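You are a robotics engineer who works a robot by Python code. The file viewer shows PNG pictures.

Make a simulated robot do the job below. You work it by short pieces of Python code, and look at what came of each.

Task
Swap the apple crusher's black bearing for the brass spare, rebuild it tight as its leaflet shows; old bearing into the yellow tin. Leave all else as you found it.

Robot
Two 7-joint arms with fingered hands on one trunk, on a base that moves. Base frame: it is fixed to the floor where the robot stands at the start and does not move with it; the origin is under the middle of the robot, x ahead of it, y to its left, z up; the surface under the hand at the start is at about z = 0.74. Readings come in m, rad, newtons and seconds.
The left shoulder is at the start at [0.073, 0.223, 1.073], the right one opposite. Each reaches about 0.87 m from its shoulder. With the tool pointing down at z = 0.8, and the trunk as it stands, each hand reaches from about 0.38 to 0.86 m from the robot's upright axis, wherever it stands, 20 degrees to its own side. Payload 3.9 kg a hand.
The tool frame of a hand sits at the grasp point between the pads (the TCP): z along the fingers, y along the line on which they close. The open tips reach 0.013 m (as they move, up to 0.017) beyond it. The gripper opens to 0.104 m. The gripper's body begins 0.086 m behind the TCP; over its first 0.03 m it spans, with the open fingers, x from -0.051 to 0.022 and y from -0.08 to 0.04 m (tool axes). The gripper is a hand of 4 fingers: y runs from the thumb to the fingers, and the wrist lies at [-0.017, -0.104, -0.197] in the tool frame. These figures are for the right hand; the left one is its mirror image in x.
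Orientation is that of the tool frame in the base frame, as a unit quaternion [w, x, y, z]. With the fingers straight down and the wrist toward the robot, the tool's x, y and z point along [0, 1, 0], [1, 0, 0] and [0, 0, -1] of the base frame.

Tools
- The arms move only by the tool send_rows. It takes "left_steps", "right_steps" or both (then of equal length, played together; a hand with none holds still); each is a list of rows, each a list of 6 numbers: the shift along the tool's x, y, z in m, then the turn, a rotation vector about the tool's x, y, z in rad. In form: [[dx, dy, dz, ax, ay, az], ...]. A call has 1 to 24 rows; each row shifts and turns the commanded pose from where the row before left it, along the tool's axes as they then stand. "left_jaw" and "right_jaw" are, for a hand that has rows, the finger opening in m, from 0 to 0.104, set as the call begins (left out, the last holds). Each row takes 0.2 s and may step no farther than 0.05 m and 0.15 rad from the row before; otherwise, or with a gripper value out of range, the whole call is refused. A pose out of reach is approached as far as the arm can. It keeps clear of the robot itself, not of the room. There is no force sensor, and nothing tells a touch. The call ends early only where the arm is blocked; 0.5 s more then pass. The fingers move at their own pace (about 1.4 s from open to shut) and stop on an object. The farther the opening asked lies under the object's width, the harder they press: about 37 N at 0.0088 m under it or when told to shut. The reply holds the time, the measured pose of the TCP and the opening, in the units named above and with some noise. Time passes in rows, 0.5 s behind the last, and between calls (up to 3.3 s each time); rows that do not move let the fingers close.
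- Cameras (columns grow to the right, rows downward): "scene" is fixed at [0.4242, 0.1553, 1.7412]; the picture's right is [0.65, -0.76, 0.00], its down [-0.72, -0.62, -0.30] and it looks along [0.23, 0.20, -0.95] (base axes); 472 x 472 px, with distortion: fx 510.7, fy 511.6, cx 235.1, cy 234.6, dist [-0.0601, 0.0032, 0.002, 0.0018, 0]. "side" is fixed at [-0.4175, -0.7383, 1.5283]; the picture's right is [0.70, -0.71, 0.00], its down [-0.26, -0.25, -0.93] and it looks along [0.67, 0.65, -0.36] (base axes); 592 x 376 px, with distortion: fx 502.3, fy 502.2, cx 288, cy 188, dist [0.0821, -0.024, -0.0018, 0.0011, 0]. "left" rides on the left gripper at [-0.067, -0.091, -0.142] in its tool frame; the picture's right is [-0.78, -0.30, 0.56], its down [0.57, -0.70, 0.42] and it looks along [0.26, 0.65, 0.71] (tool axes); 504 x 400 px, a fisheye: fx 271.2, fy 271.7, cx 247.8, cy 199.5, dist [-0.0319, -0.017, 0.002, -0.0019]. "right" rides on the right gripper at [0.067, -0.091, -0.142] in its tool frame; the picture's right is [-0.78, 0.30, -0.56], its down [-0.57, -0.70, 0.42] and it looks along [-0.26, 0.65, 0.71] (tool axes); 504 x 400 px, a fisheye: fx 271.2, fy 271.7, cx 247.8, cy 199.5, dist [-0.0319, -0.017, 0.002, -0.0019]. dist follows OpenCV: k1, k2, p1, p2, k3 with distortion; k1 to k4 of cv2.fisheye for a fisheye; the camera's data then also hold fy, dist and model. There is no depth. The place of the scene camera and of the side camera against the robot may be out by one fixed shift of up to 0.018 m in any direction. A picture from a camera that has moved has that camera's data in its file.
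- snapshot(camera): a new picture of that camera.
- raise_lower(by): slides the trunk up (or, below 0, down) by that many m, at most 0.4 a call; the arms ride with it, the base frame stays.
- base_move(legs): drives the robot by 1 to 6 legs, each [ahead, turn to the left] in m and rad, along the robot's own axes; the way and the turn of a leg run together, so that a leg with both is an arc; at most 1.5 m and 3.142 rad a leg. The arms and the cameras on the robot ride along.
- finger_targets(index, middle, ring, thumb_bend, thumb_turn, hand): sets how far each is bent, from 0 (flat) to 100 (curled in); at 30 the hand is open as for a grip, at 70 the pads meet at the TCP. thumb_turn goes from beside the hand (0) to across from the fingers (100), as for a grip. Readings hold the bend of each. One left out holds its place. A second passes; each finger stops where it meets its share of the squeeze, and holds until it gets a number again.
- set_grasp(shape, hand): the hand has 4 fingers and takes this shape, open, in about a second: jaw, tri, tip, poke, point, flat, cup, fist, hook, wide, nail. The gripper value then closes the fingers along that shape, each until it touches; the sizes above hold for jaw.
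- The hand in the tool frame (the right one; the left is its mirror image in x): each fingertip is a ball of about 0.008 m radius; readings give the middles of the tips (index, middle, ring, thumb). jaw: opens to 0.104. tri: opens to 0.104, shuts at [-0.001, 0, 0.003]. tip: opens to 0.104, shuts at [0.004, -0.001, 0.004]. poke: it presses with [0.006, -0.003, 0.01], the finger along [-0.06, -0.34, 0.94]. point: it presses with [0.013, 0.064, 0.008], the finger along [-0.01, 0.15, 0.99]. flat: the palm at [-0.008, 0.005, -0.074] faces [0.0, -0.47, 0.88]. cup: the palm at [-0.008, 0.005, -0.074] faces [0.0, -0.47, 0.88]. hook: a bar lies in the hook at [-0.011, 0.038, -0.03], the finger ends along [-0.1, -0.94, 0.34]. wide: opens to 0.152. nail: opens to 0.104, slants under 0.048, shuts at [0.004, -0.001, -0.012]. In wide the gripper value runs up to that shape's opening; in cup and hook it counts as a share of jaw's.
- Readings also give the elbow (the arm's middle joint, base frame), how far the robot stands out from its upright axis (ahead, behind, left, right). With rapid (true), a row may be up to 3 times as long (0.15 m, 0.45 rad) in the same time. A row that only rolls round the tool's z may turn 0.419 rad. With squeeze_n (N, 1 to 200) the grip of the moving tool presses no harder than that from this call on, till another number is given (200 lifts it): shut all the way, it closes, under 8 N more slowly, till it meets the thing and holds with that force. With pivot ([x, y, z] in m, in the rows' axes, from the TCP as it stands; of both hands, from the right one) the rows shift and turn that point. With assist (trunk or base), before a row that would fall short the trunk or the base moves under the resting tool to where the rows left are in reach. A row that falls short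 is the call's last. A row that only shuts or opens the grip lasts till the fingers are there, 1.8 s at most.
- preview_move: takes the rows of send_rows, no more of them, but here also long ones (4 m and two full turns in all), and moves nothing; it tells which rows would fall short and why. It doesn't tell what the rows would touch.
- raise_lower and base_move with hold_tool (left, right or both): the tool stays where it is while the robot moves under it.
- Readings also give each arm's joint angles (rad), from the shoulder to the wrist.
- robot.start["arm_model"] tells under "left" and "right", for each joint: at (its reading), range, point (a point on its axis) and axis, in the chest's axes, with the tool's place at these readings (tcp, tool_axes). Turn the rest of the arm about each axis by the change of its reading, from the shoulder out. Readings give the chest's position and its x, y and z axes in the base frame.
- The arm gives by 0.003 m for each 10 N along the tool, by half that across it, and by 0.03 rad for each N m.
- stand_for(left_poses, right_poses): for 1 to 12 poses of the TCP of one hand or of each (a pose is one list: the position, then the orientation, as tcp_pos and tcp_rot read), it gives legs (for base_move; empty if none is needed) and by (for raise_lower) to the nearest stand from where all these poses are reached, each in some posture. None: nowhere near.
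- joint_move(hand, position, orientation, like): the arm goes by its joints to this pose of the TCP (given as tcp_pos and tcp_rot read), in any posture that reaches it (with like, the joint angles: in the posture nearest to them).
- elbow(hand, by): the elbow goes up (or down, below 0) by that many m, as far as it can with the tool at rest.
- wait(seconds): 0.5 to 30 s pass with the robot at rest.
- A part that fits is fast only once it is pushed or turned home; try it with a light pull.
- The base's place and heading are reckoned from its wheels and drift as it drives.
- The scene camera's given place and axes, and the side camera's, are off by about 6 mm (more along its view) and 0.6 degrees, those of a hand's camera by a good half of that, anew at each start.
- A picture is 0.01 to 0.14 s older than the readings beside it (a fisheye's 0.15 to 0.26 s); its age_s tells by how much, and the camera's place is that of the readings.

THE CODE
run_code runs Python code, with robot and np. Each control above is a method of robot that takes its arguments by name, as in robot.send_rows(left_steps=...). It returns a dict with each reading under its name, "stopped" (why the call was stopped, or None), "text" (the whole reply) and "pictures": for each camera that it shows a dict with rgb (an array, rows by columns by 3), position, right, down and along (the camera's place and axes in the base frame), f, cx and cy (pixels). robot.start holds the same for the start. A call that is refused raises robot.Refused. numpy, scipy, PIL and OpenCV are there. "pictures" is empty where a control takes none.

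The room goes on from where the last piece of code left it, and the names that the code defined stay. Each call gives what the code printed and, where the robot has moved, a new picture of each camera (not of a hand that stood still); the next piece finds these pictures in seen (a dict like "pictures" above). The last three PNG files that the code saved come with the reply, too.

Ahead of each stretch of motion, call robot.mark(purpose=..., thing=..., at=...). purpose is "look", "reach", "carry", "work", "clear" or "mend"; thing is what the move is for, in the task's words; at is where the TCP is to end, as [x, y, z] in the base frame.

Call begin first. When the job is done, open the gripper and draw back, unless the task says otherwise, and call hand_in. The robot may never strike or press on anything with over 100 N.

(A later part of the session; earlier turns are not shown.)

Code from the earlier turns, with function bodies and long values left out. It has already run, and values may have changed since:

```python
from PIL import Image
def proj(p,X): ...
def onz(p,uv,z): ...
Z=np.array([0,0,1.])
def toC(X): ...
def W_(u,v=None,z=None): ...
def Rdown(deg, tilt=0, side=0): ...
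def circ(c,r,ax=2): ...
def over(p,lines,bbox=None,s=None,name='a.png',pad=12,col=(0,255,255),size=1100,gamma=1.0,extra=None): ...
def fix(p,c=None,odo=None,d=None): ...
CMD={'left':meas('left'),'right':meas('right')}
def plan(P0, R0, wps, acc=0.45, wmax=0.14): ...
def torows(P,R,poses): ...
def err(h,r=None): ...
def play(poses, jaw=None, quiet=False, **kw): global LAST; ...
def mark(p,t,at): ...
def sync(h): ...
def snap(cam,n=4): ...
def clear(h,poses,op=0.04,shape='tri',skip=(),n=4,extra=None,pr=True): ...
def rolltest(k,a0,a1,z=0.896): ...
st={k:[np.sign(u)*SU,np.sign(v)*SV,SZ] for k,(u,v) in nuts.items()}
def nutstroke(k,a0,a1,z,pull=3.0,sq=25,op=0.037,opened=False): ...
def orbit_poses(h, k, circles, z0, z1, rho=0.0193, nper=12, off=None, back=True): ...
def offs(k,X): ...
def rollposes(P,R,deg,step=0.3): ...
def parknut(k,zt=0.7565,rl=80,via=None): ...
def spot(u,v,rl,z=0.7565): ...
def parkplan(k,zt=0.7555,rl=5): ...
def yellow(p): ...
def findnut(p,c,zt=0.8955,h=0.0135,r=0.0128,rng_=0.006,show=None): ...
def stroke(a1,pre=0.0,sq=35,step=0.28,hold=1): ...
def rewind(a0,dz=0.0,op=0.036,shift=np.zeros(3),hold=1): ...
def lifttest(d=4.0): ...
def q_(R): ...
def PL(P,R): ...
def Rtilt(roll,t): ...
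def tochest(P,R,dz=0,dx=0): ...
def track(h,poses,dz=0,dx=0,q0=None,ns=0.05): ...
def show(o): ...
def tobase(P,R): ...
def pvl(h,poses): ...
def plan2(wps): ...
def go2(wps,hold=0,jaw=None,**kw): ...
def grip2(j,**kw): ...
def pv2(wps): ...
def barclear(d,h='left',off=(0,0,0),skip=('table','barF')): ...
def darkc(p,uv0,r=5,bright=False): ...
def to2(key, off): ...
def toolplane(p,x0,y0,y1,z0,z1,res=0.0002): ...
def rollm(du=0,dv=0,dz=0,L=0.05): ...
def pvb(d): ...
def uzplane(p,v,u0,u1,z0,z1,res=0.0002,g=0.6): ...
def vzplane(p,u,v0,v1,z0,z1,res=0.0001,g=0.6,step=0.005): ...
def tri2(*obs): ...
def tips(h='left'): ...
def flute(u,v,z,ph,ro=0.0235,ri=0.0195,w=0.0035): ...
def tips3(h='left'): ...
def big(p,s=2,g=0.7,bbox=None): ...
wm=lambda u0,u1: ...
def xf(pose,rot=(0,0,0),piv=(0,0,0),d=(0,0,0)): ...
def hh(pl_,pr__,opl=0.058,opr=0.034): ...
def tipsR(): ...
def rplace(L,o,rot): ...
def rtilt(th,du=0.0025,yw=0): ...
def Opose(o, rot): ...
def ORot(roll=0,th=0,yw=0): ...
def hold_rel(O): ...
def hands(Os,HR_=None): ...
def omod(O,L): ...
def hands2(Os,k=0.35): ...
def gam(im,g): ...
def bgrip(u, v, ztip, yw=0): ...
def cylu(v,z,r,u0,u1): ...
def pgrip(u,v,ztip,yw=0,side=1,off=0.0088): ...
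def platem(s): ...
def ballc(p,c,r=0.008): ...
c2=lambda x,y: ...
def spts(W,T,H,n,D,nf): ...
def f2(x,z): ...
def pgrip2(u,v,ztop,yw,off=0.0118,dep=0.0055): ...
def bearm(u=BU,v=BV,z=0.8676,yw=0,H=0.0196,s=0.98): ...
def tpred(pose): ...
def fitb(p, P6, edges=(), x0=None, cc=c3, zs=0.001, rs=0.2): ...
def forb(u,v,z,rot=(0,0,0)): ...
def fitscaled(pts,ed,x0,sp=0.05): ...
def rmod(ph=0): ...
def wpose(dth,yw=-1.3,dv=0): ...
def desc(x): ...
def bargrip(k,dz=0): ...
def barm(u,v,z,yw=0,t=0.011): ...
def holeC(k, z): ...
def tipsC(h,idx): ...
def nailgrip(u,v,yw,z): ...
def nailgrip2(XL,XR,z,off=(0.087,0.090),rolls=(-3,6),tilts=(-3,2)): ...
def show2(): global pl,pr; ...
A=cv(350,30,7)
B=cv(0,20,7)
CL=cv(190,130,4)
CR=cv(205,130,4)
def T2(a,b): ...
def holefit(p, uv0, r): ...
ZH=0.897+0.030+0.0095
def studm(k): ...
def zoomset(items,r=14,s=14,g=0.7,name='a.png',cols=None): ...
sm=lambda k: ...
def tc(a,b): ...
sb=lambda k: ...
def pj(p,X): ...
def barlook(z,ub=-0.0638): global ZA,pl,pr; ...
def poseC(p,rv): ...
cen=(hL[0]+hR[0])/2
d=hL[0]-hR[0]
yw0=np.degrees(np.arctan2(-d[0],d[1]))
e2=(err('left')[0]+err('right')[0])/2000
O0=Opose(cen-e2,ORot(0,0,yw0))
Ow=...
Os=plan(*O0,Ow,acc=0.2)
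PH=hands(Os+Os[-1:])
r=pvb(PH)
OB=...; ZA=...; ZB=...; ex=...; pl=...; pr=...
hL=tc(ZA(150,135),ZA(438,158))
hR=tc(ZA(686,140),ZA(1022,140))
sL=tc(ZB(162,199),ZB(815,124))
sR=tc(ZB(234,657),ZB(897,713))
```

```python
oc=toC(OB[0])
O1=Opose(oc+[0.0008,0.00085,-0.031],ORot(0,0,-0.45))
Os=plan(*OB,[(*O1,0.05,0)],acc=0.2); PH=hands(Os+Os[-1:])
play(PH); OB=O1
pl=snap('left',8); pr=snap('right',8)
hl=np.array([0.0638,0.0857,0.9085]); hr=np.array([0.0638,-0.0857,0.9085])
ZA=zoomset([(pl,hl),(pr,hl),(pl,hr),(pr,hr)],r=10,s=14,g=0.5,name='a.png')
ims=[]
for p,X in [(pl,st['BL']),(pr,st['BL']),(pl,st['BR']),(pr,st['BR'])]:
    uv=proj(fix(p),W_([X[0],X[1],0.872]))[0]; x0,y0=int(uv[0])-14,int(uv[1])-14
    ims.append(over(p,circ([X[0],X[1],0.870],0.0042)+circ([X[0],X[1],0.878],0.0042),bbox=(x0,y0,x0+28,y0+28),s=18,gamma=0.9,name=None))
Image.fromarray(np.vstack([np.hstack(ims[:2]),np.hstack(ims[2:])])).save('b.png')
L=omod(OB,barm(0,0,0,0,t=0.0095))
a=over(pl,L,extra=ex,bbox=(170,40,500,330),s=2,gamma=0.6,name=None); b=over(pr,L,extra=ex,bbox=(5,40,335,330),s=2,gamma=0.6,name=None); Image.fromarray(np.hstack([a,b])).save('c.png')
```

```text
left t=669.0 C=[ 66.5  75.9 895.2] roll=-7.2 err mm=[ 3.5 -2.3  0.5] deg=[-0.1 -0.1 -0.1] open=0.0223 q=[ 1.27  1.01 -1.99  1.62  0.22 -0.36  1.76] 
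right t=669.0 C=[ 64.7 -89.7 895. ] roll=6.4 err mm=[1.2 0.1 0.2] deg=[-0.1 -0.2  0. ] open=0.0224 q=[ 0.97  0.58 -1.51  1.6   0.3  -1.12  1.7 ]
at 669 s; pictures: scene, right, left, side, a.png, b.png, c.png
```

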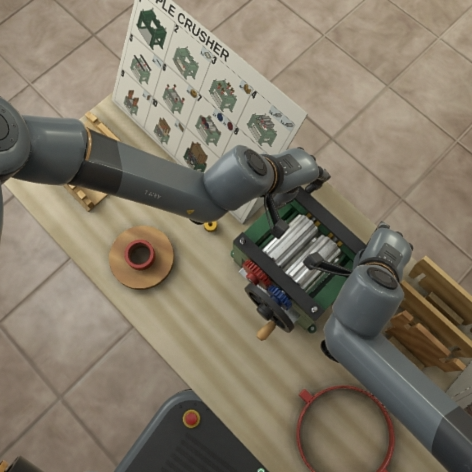

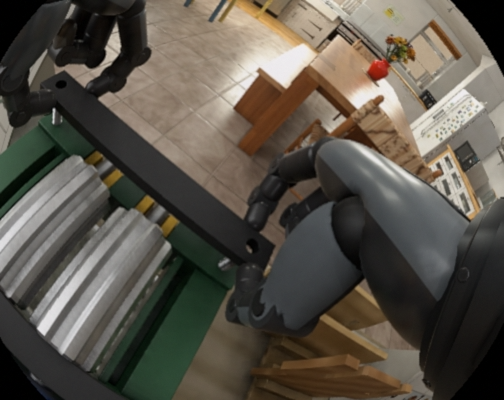

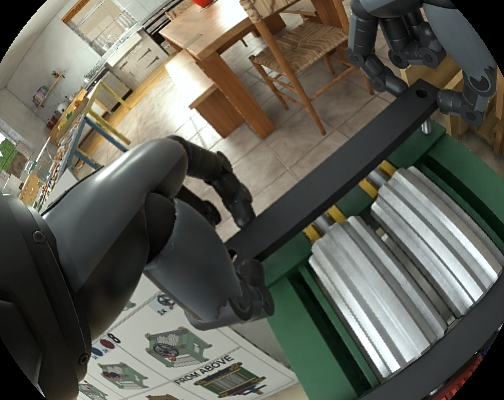

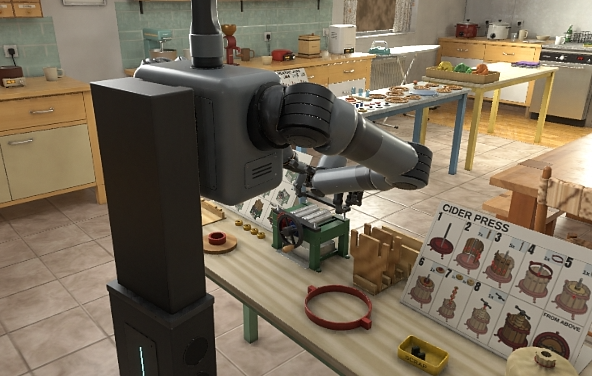

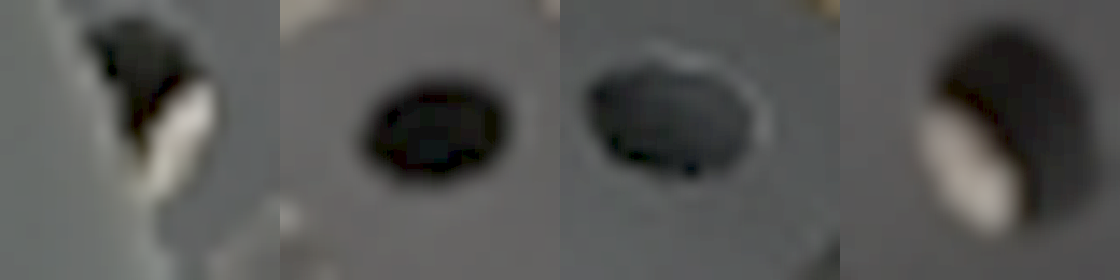

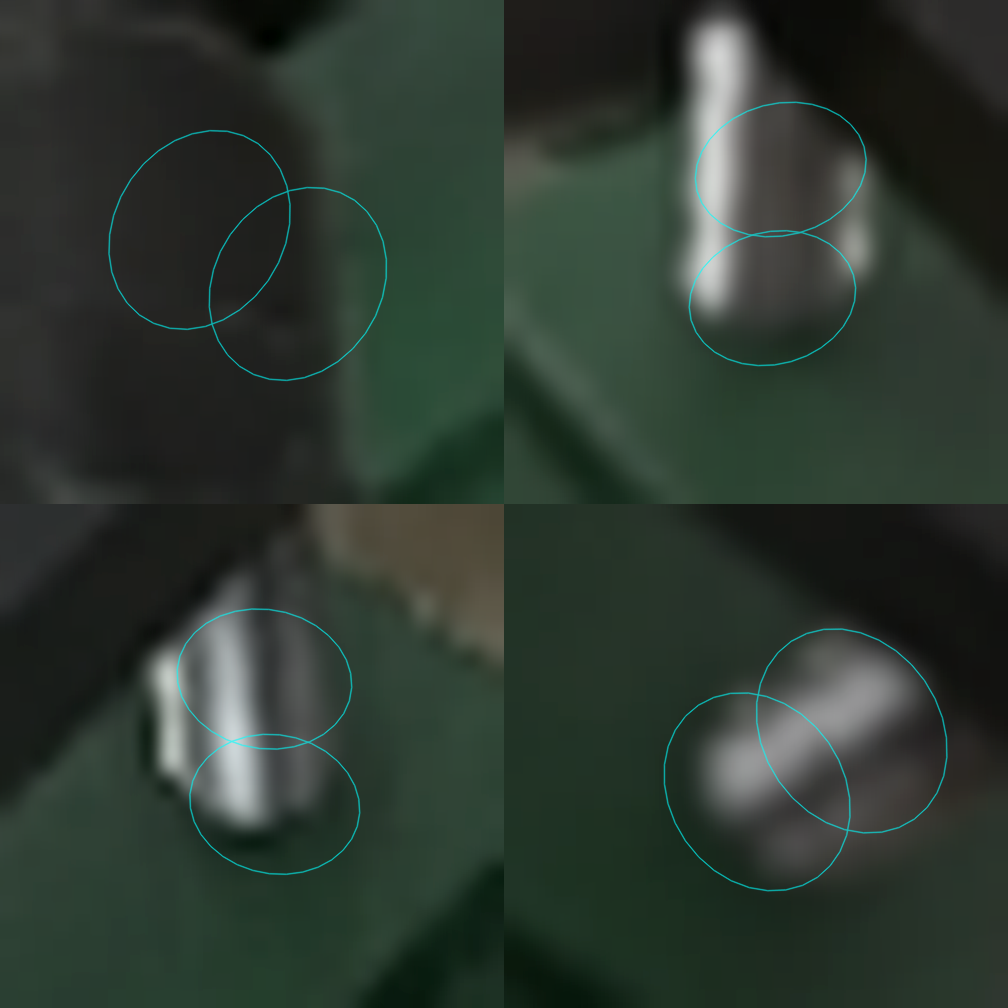

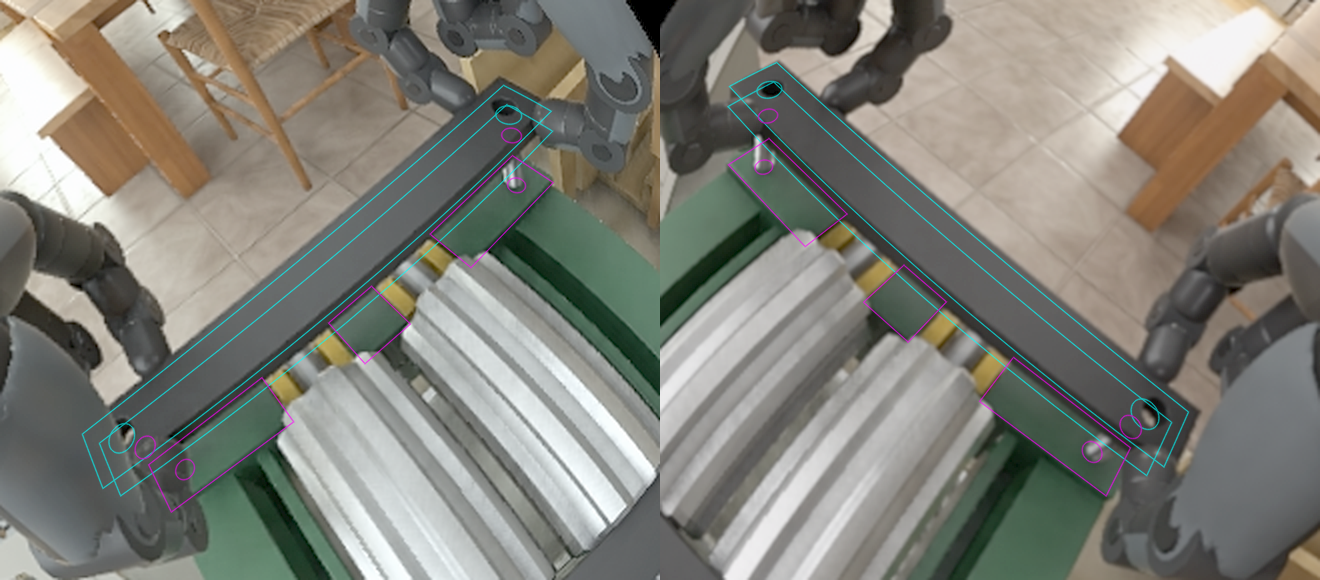

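```python
hL=tc(ZA(122,109),ZA(436,132)); hR=tc(ZA(672,122),ZA(1010,126)); print(hL,hR)
fL=np.array([*st['BL'][:2],0.870]); fR=np.array([*st['BR'][:2],0.870])
FRn=tc((pl,pj(pl,fR)+np.array([-30,-42])/18),(pr,pj(pr,fR)+np.array([35,-5])/18)); print(FRn,'offset R',((FRn[0]-hR[0])*1000).round(1))
dz=(FRn[0]-hR[0])[2]
for e in (-0.001,0,0.001):
    X=toC(onz(fix(pr),pj(pr,fL)+np.array([3,-32])/18,hL[0][2]+dz+e)); print('offset L',((X-hL[0])*1000).round(1))
```

```text
(array([0.0646, 0.0856, 0.9098]), np.float64(0.4452346676748675)) (array([ 0.0665, -0.087 ,  0.9077]), np.float64(0.45315614111565594))
(array([ 0.0662, -0.0872,  0.8691]), np.float64(0.6231487706790517)) offset R [ -0.3  -0.2 -38.6]
offset L [  0.3   1.5 -39.6]
offset L [ -0.3   0.7 -38.6]
offset L [ -0.9  -0.1 -37.6]
at 669 s; pictures: none, as the robot has not moved
```

```python
O2=Opose(toC(OB[0])+[-0.0003,0.0002,-0.007],ORot(0,0,-0.45))
Os=plan(*OB,[(*O2,0.012,0)],acc=0.2); PH=hands(Os+Os[-1:])
mark('carry','back bar',PH['right'][-1][0]-0.021*Z)
play(PH); OB=O2
barlook(0.9015,0.0650)
```

```text
left t=670.1 C=[ 65.3  74.8 887. ] roll=-7.2 err mm=[ 2.7 -3.6 -0.7] deg=[-0.1 -0.1 -0.1] open=0.0227 q=[ 1.25  1.   -1.98  1.6   0.21 -0.36  1.77] 
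right t=670.1 C=[ 65.1 -91.  887.3] roll=6.4 err mm=[ 1.9 -1.4 -0.5] deg=[-0.1 -0.2  0. ] open=0.0224 q=[ 0.96  0.57 -1.52  1.58  0.29 -1.11  1.7 ]
at 670 s; pictures: scene, right, left, side, b.png, c.png, a.png
```

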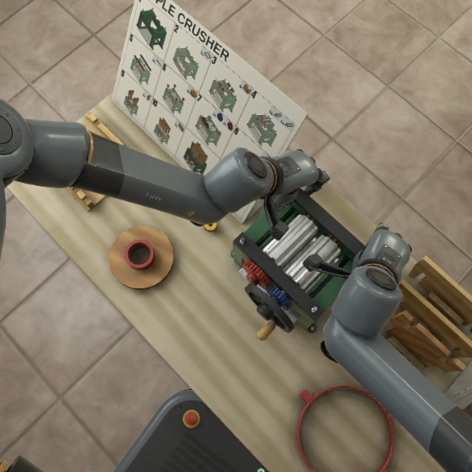

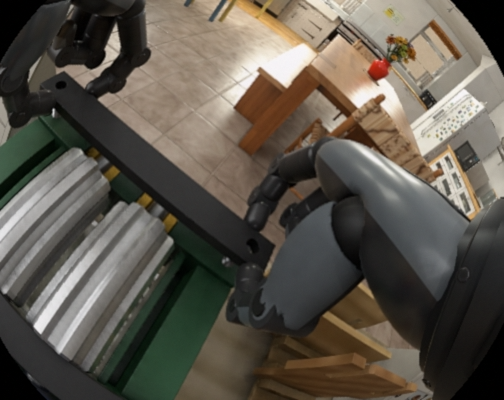

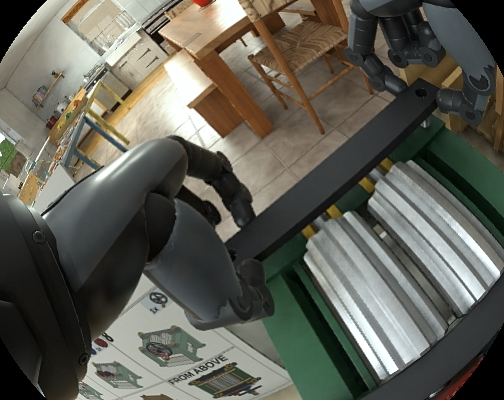

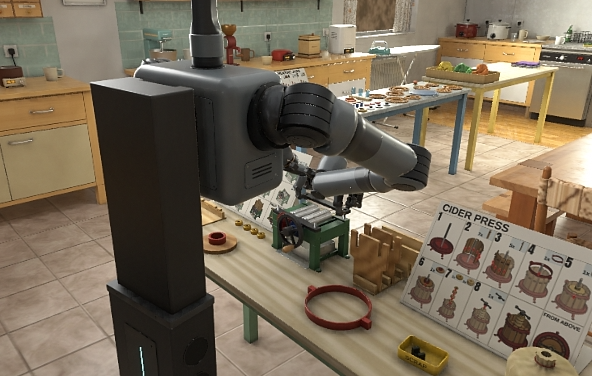

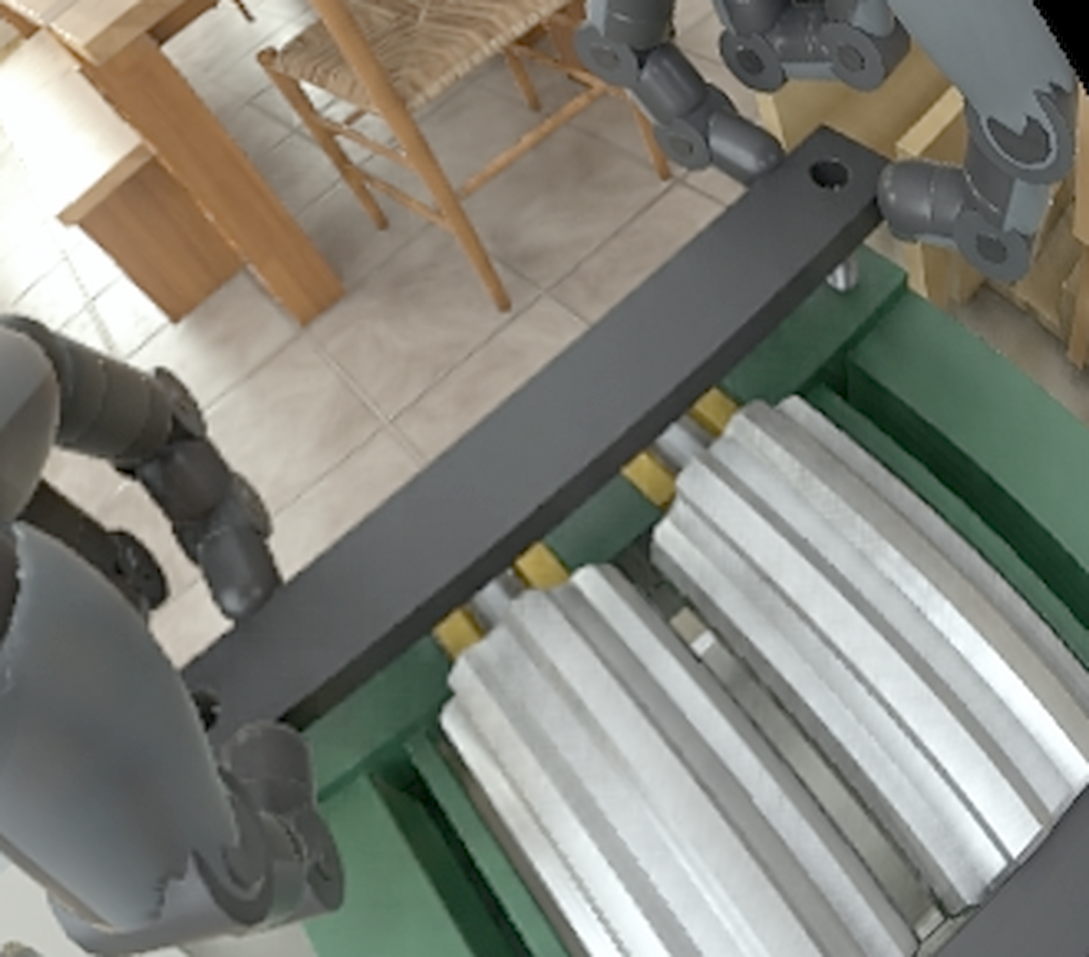

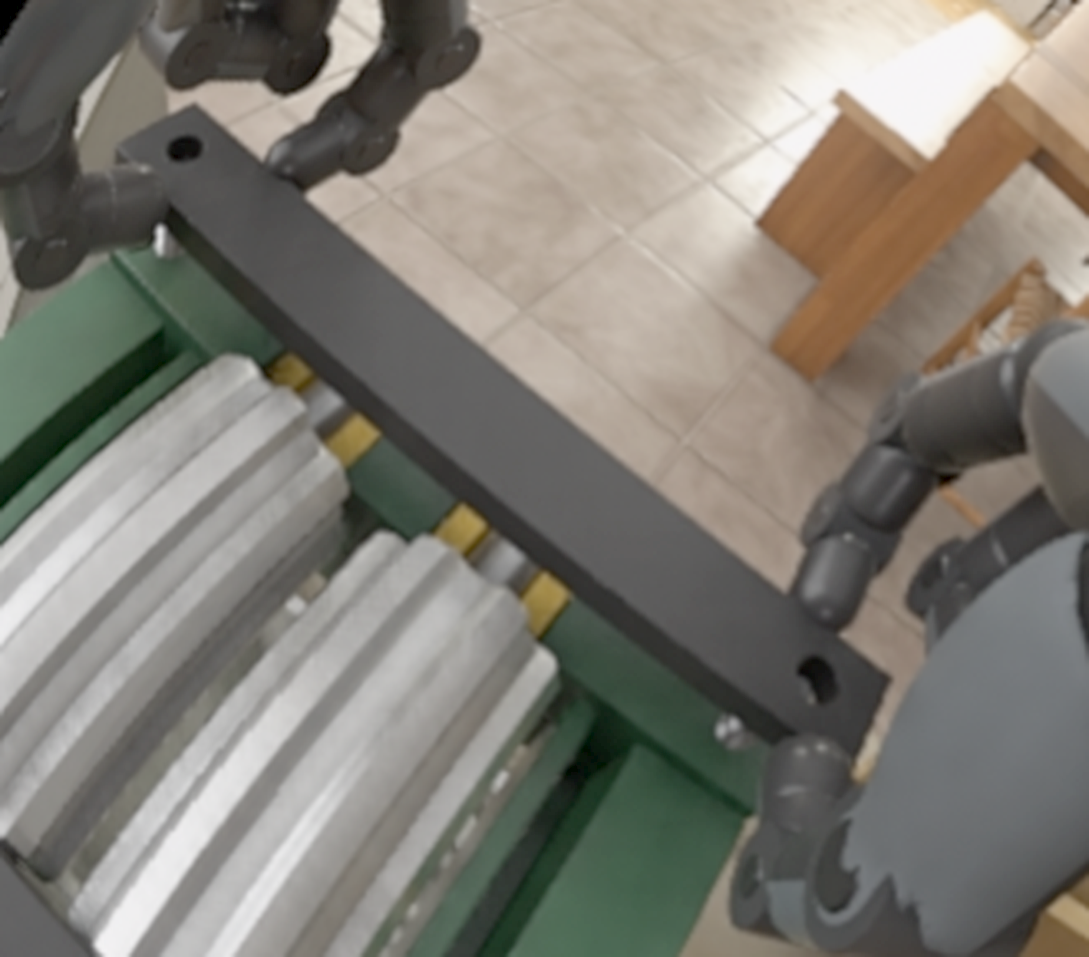

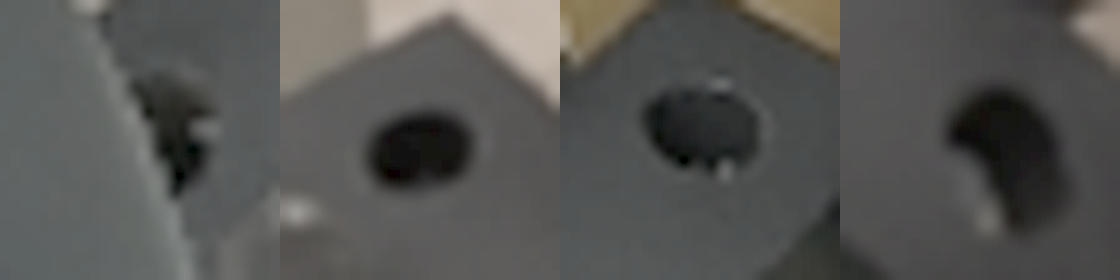

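```python
O2=Opose(toC(OB[0])+[0,0.0002,-0.006],ORot(0,0,-0.45))
Os=plan(*OB,[(*O2,0.012,0)],acc=0.2); PH=hands(Os+Os[-1:])
play(PH); OB=O2
barlook(0.8955,0.0650)
```

```text
left t=671.0 C=[ 65.5  77.5 882.8] roll=-7.2 err mm=[ 2.8 -1.1  1.1] deg=[-0.1  0.1 -0.1] open=0.0227 q=[ 1.23  0.99 -1.97  1.58  0.2  -0.35  1.77] 
right t=671.0 C=[ 64.6 -89.6 881.6] roll=6.4 err mm=[ 1.4 -0.2 -0.2] deg=[-0.1 -0.2  0. ] open=0.0224 q=[ 0.95  0.56 -1.52  1.56  0.28 -1.1   1.7 ]
at 671 s; pictures: scene, right, left, side, b.png, c.png, a.png
```

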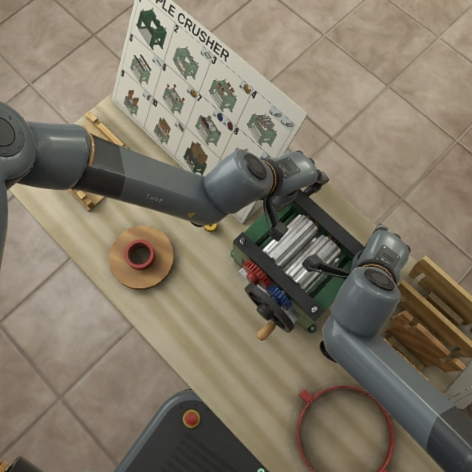

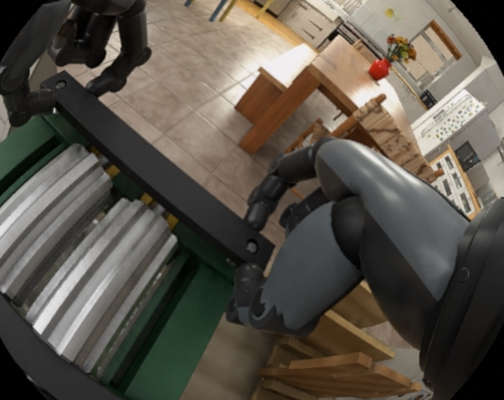

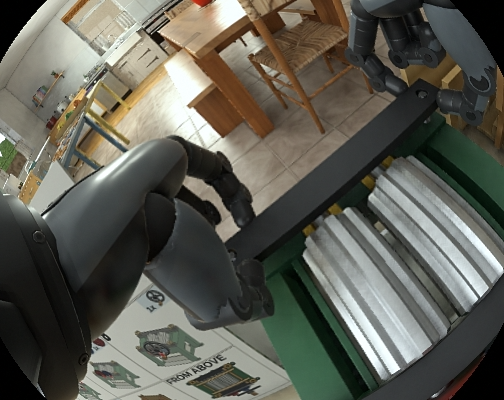

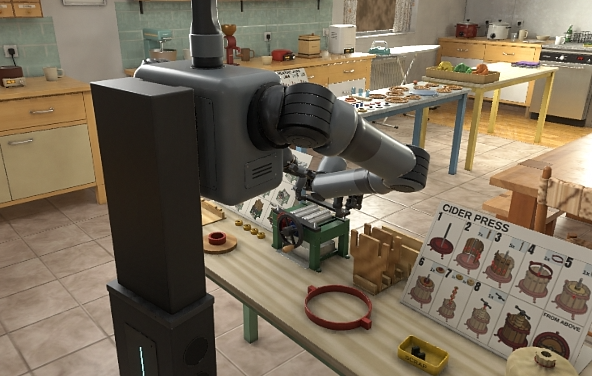

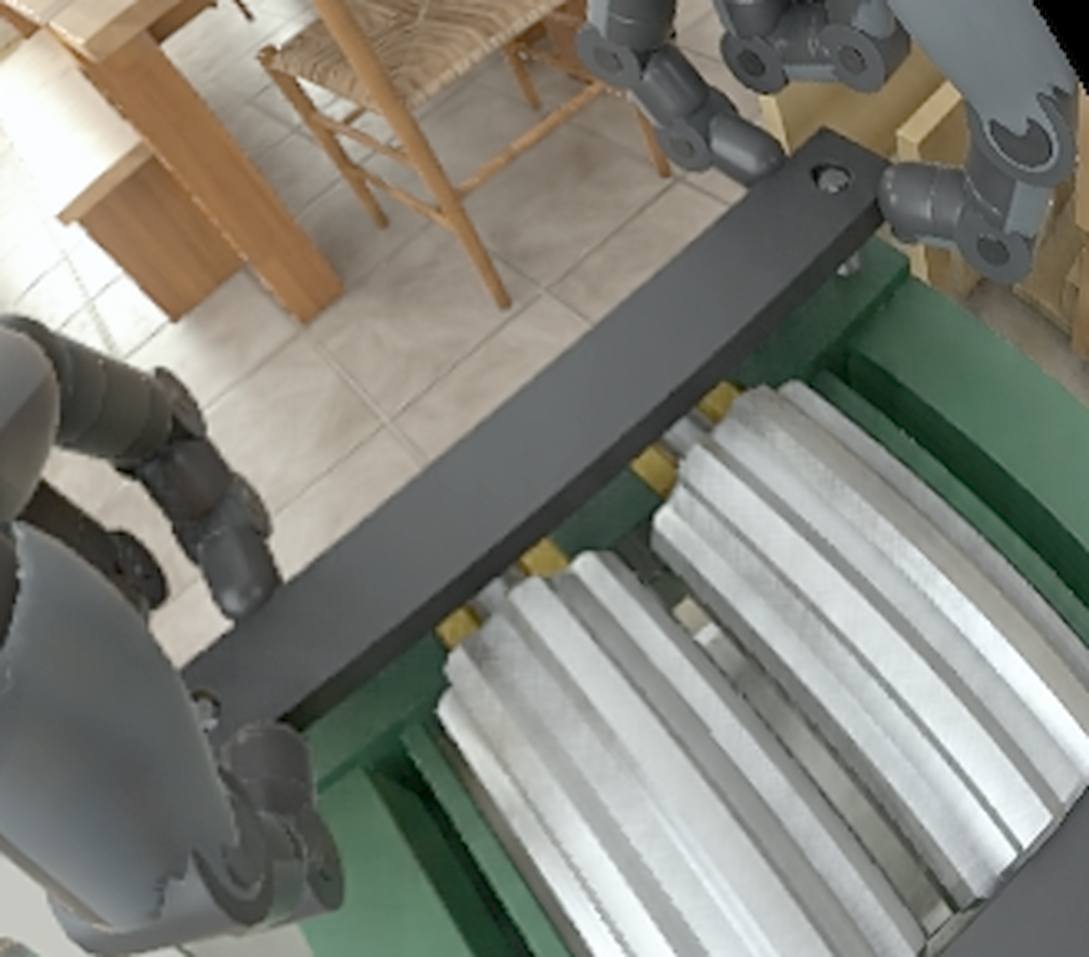

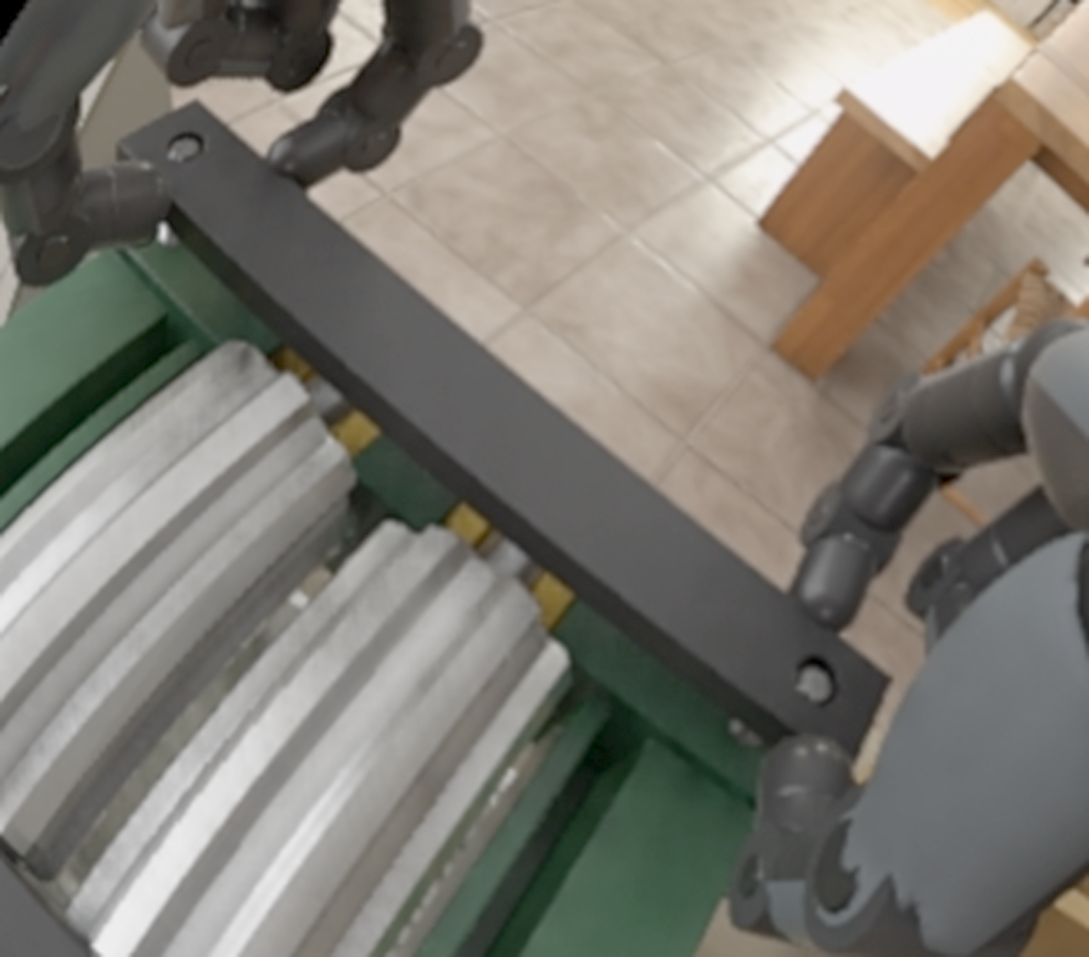

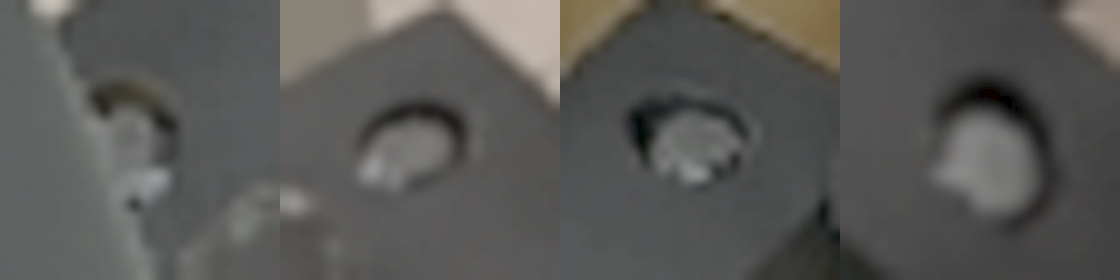

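```python
O3=Opose(toC(OB[0])+[-0.0003,0.0002,-0.0165],ORot(0,0,-0.45))
Os=plan(*OB,[(*O3,0.025,0)],acc=0.1); PH=hands(Os+Os[-1:])
play(PH); OB=O3
barlook(0.881,0.0650)
```

```text
left t=672.1 C=[ 65.6  77.  867.4] roll=-7.2 err mm=[ 3.2 -1.9  2.2] deg=[-0.1  0.1 -0.1] open=0.0227 q=[ 1.18  0.97 -1.94  1.54  0.17 -0.35  1.77] 
right t=672.1 C=[ 64.5 -89.7 867.8] roll=6.4 err mm=[ 1.6 -0.5  2.5] deg=[-0.1 -0.2  0. ] open=0.0222 q=[ 0.95  0.54 -1.54  1.52  0.27 -1.07  1.73]
at 672 s; pictures: scene, right, left, side, b.png, c.png, a.png
```

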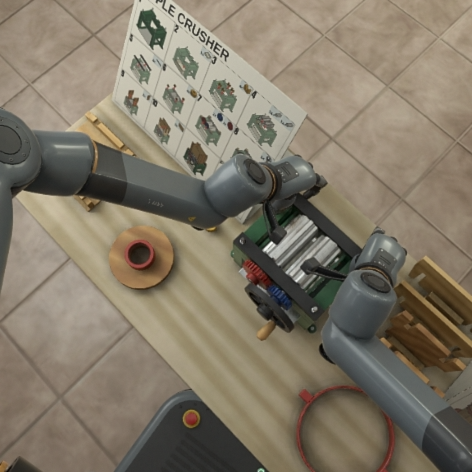

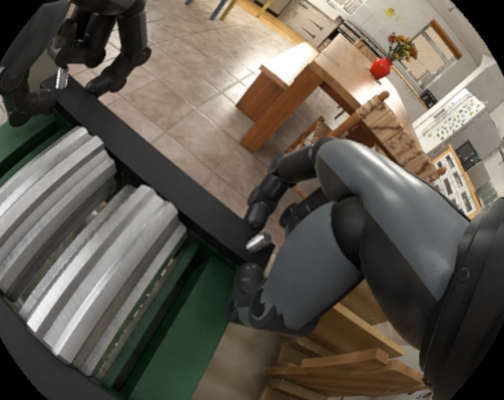

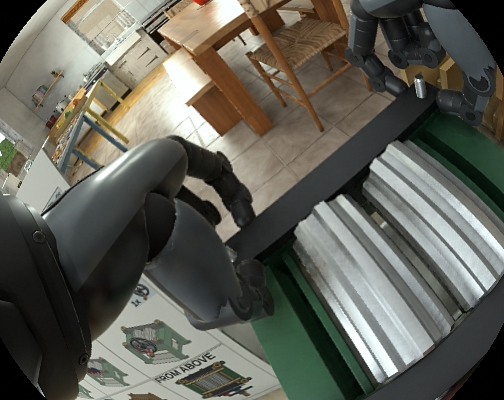

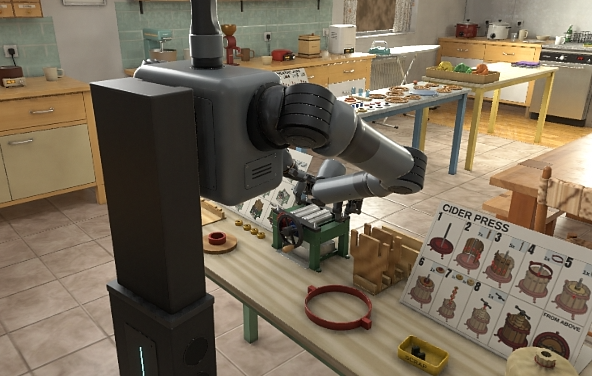

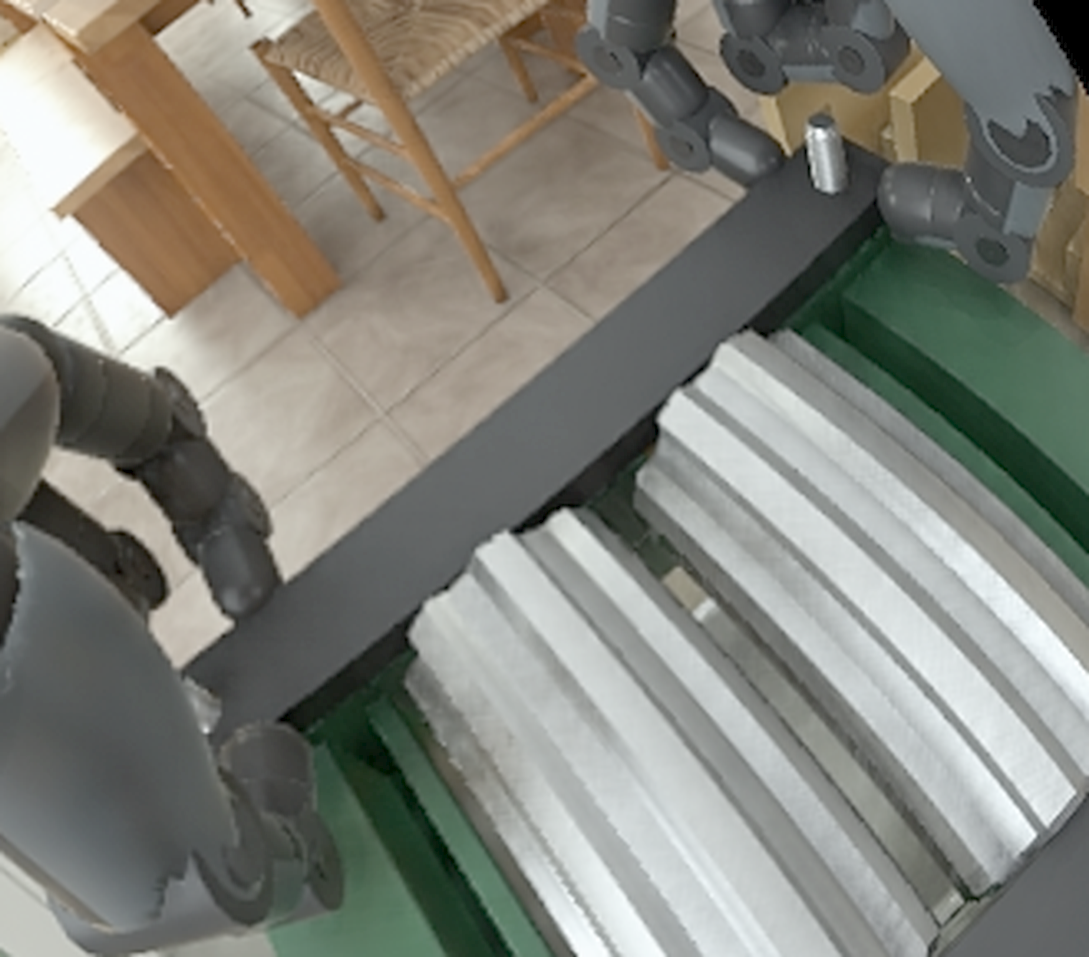

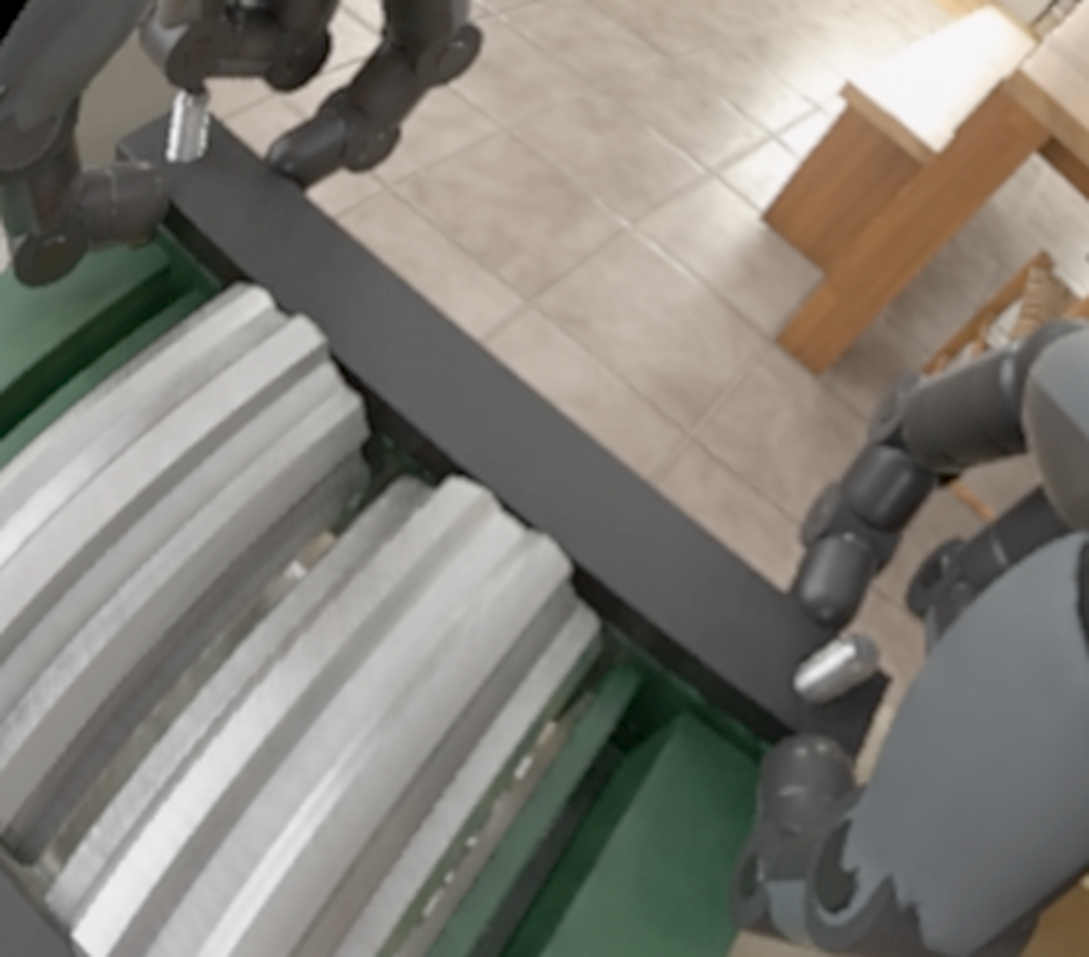

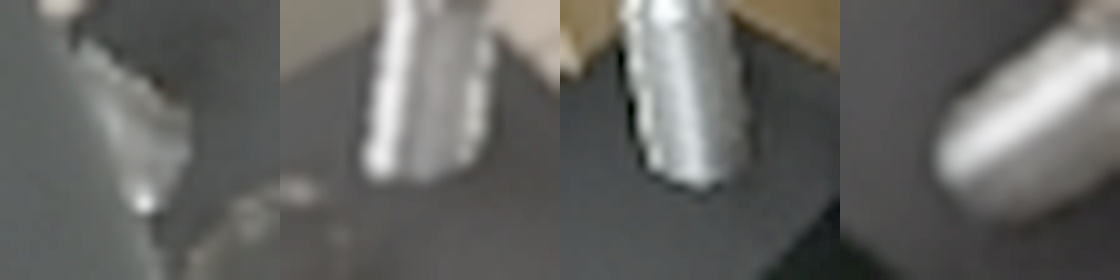

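```python
RPARK=(W_((-0.13,-0.30,0.85)),Rdown(55))
def pvroll(k_,a_end,z=0.897,step=15,a0=0,verbose=False):
    Pn=W_((*st[k_][:2],z)); ps=[xf(CMD['left'],d=(0,0,0.06)),(Pn+[0,0,0.03],Rdown(a0)),(Pn,Rdown(a0))]
    angs=list(np.arange(a0,a_end+0.1*np.sign(a_end-a0),step*np.sign(a_end-a0)))[1:]
    ps+=[(Pn,Rdown(a)) for a in angs]
    pr_=[xf(RPARK,d=(0,0,0.12)),RPARK]; pr_+=[RPARK]*(len(ps)-2)
    r=robot.preview_move(left_steps=torows(*CMD['left'],ps),right_steps=torows(*CMD['right'],pr_))
    t=r['text'].split('left fingertips')[0]
    return t,angs
for k_ in ['FL','FR','BL','BR']:
    for a_end in (240,-300):
        t,angs=pvroll(k_,a_end); print(k_,a_end,t[:330].replace('\n',' | '))
```

```text
FL 240 left hand would fall short: row 11, 12, 13, 14, 15, 16, 17, 18, 19 (row 11: joint 6, 7 at its end (1 is at the shoulder); short by 0.001 m and 0.052 rad; another posture of the arm reaches the last pose; with assist the robot looks for a place from which the rows are in reach) | 
FL -300 every row is in reach | 
FR 240 left hand would fall short: row 10, 11, 12, 13, 14, 15, 16, 17, 18, 19 (row 10: joint 6, 7 at its end (1 is at the shoulder); short by 0.002 m and 0.14 rad; the last pose is in reach with the trunk moved by 0.1 m; with assist the robot looks for a place from which the rows are in reach) | 
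FR -300 every row is in reach | 
BL 240 left hand would fall short: row 13, 14, 15, 16, 17, 18, 19 (row 13: the arm is stretched; short by 0.002 m and 0.157 rad; the last pose is in reach with the trunk moved by -0.05 m; with assist the robot looks for a place from which the rows are in reach) | 
BL -300 left hand would fall short: row 11, 12, 13, 14, 15, 16, 17, 18, 19, 20, 21, 22, 23 (row 11: joint 3 at its end (1 is at the shoulder); short by 0.002 m and 0.209 rad; another posture of the arm reaches the last pose; with assist the robot looks for a place from which the rows are in reach) | 
BR 240 left hand would fall short: row 11, 12, 13, 14, 15, 16, 17, 18, 19 (row 11: the arm is stretched; short by 0.002 m and 0.122 rad; another posture of the arm reaches the last pose; with assist the robot looks for a place from which the rows are in reach) | 
BR -300 left hand would fall short: row 11, 12, 13, 14, 15, 16, 17, 18, 19, 20, 21, 22, 23 (row 11: joint 3 at its end (1 is at the shoulder); short by 0.001 m and 0.052 rad; the last pose is in reach with the trunk moved by -0.1 m; with assist the robot looks for a place from which the rows are in reach) |
at 672 s; pictures: scene, side
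```

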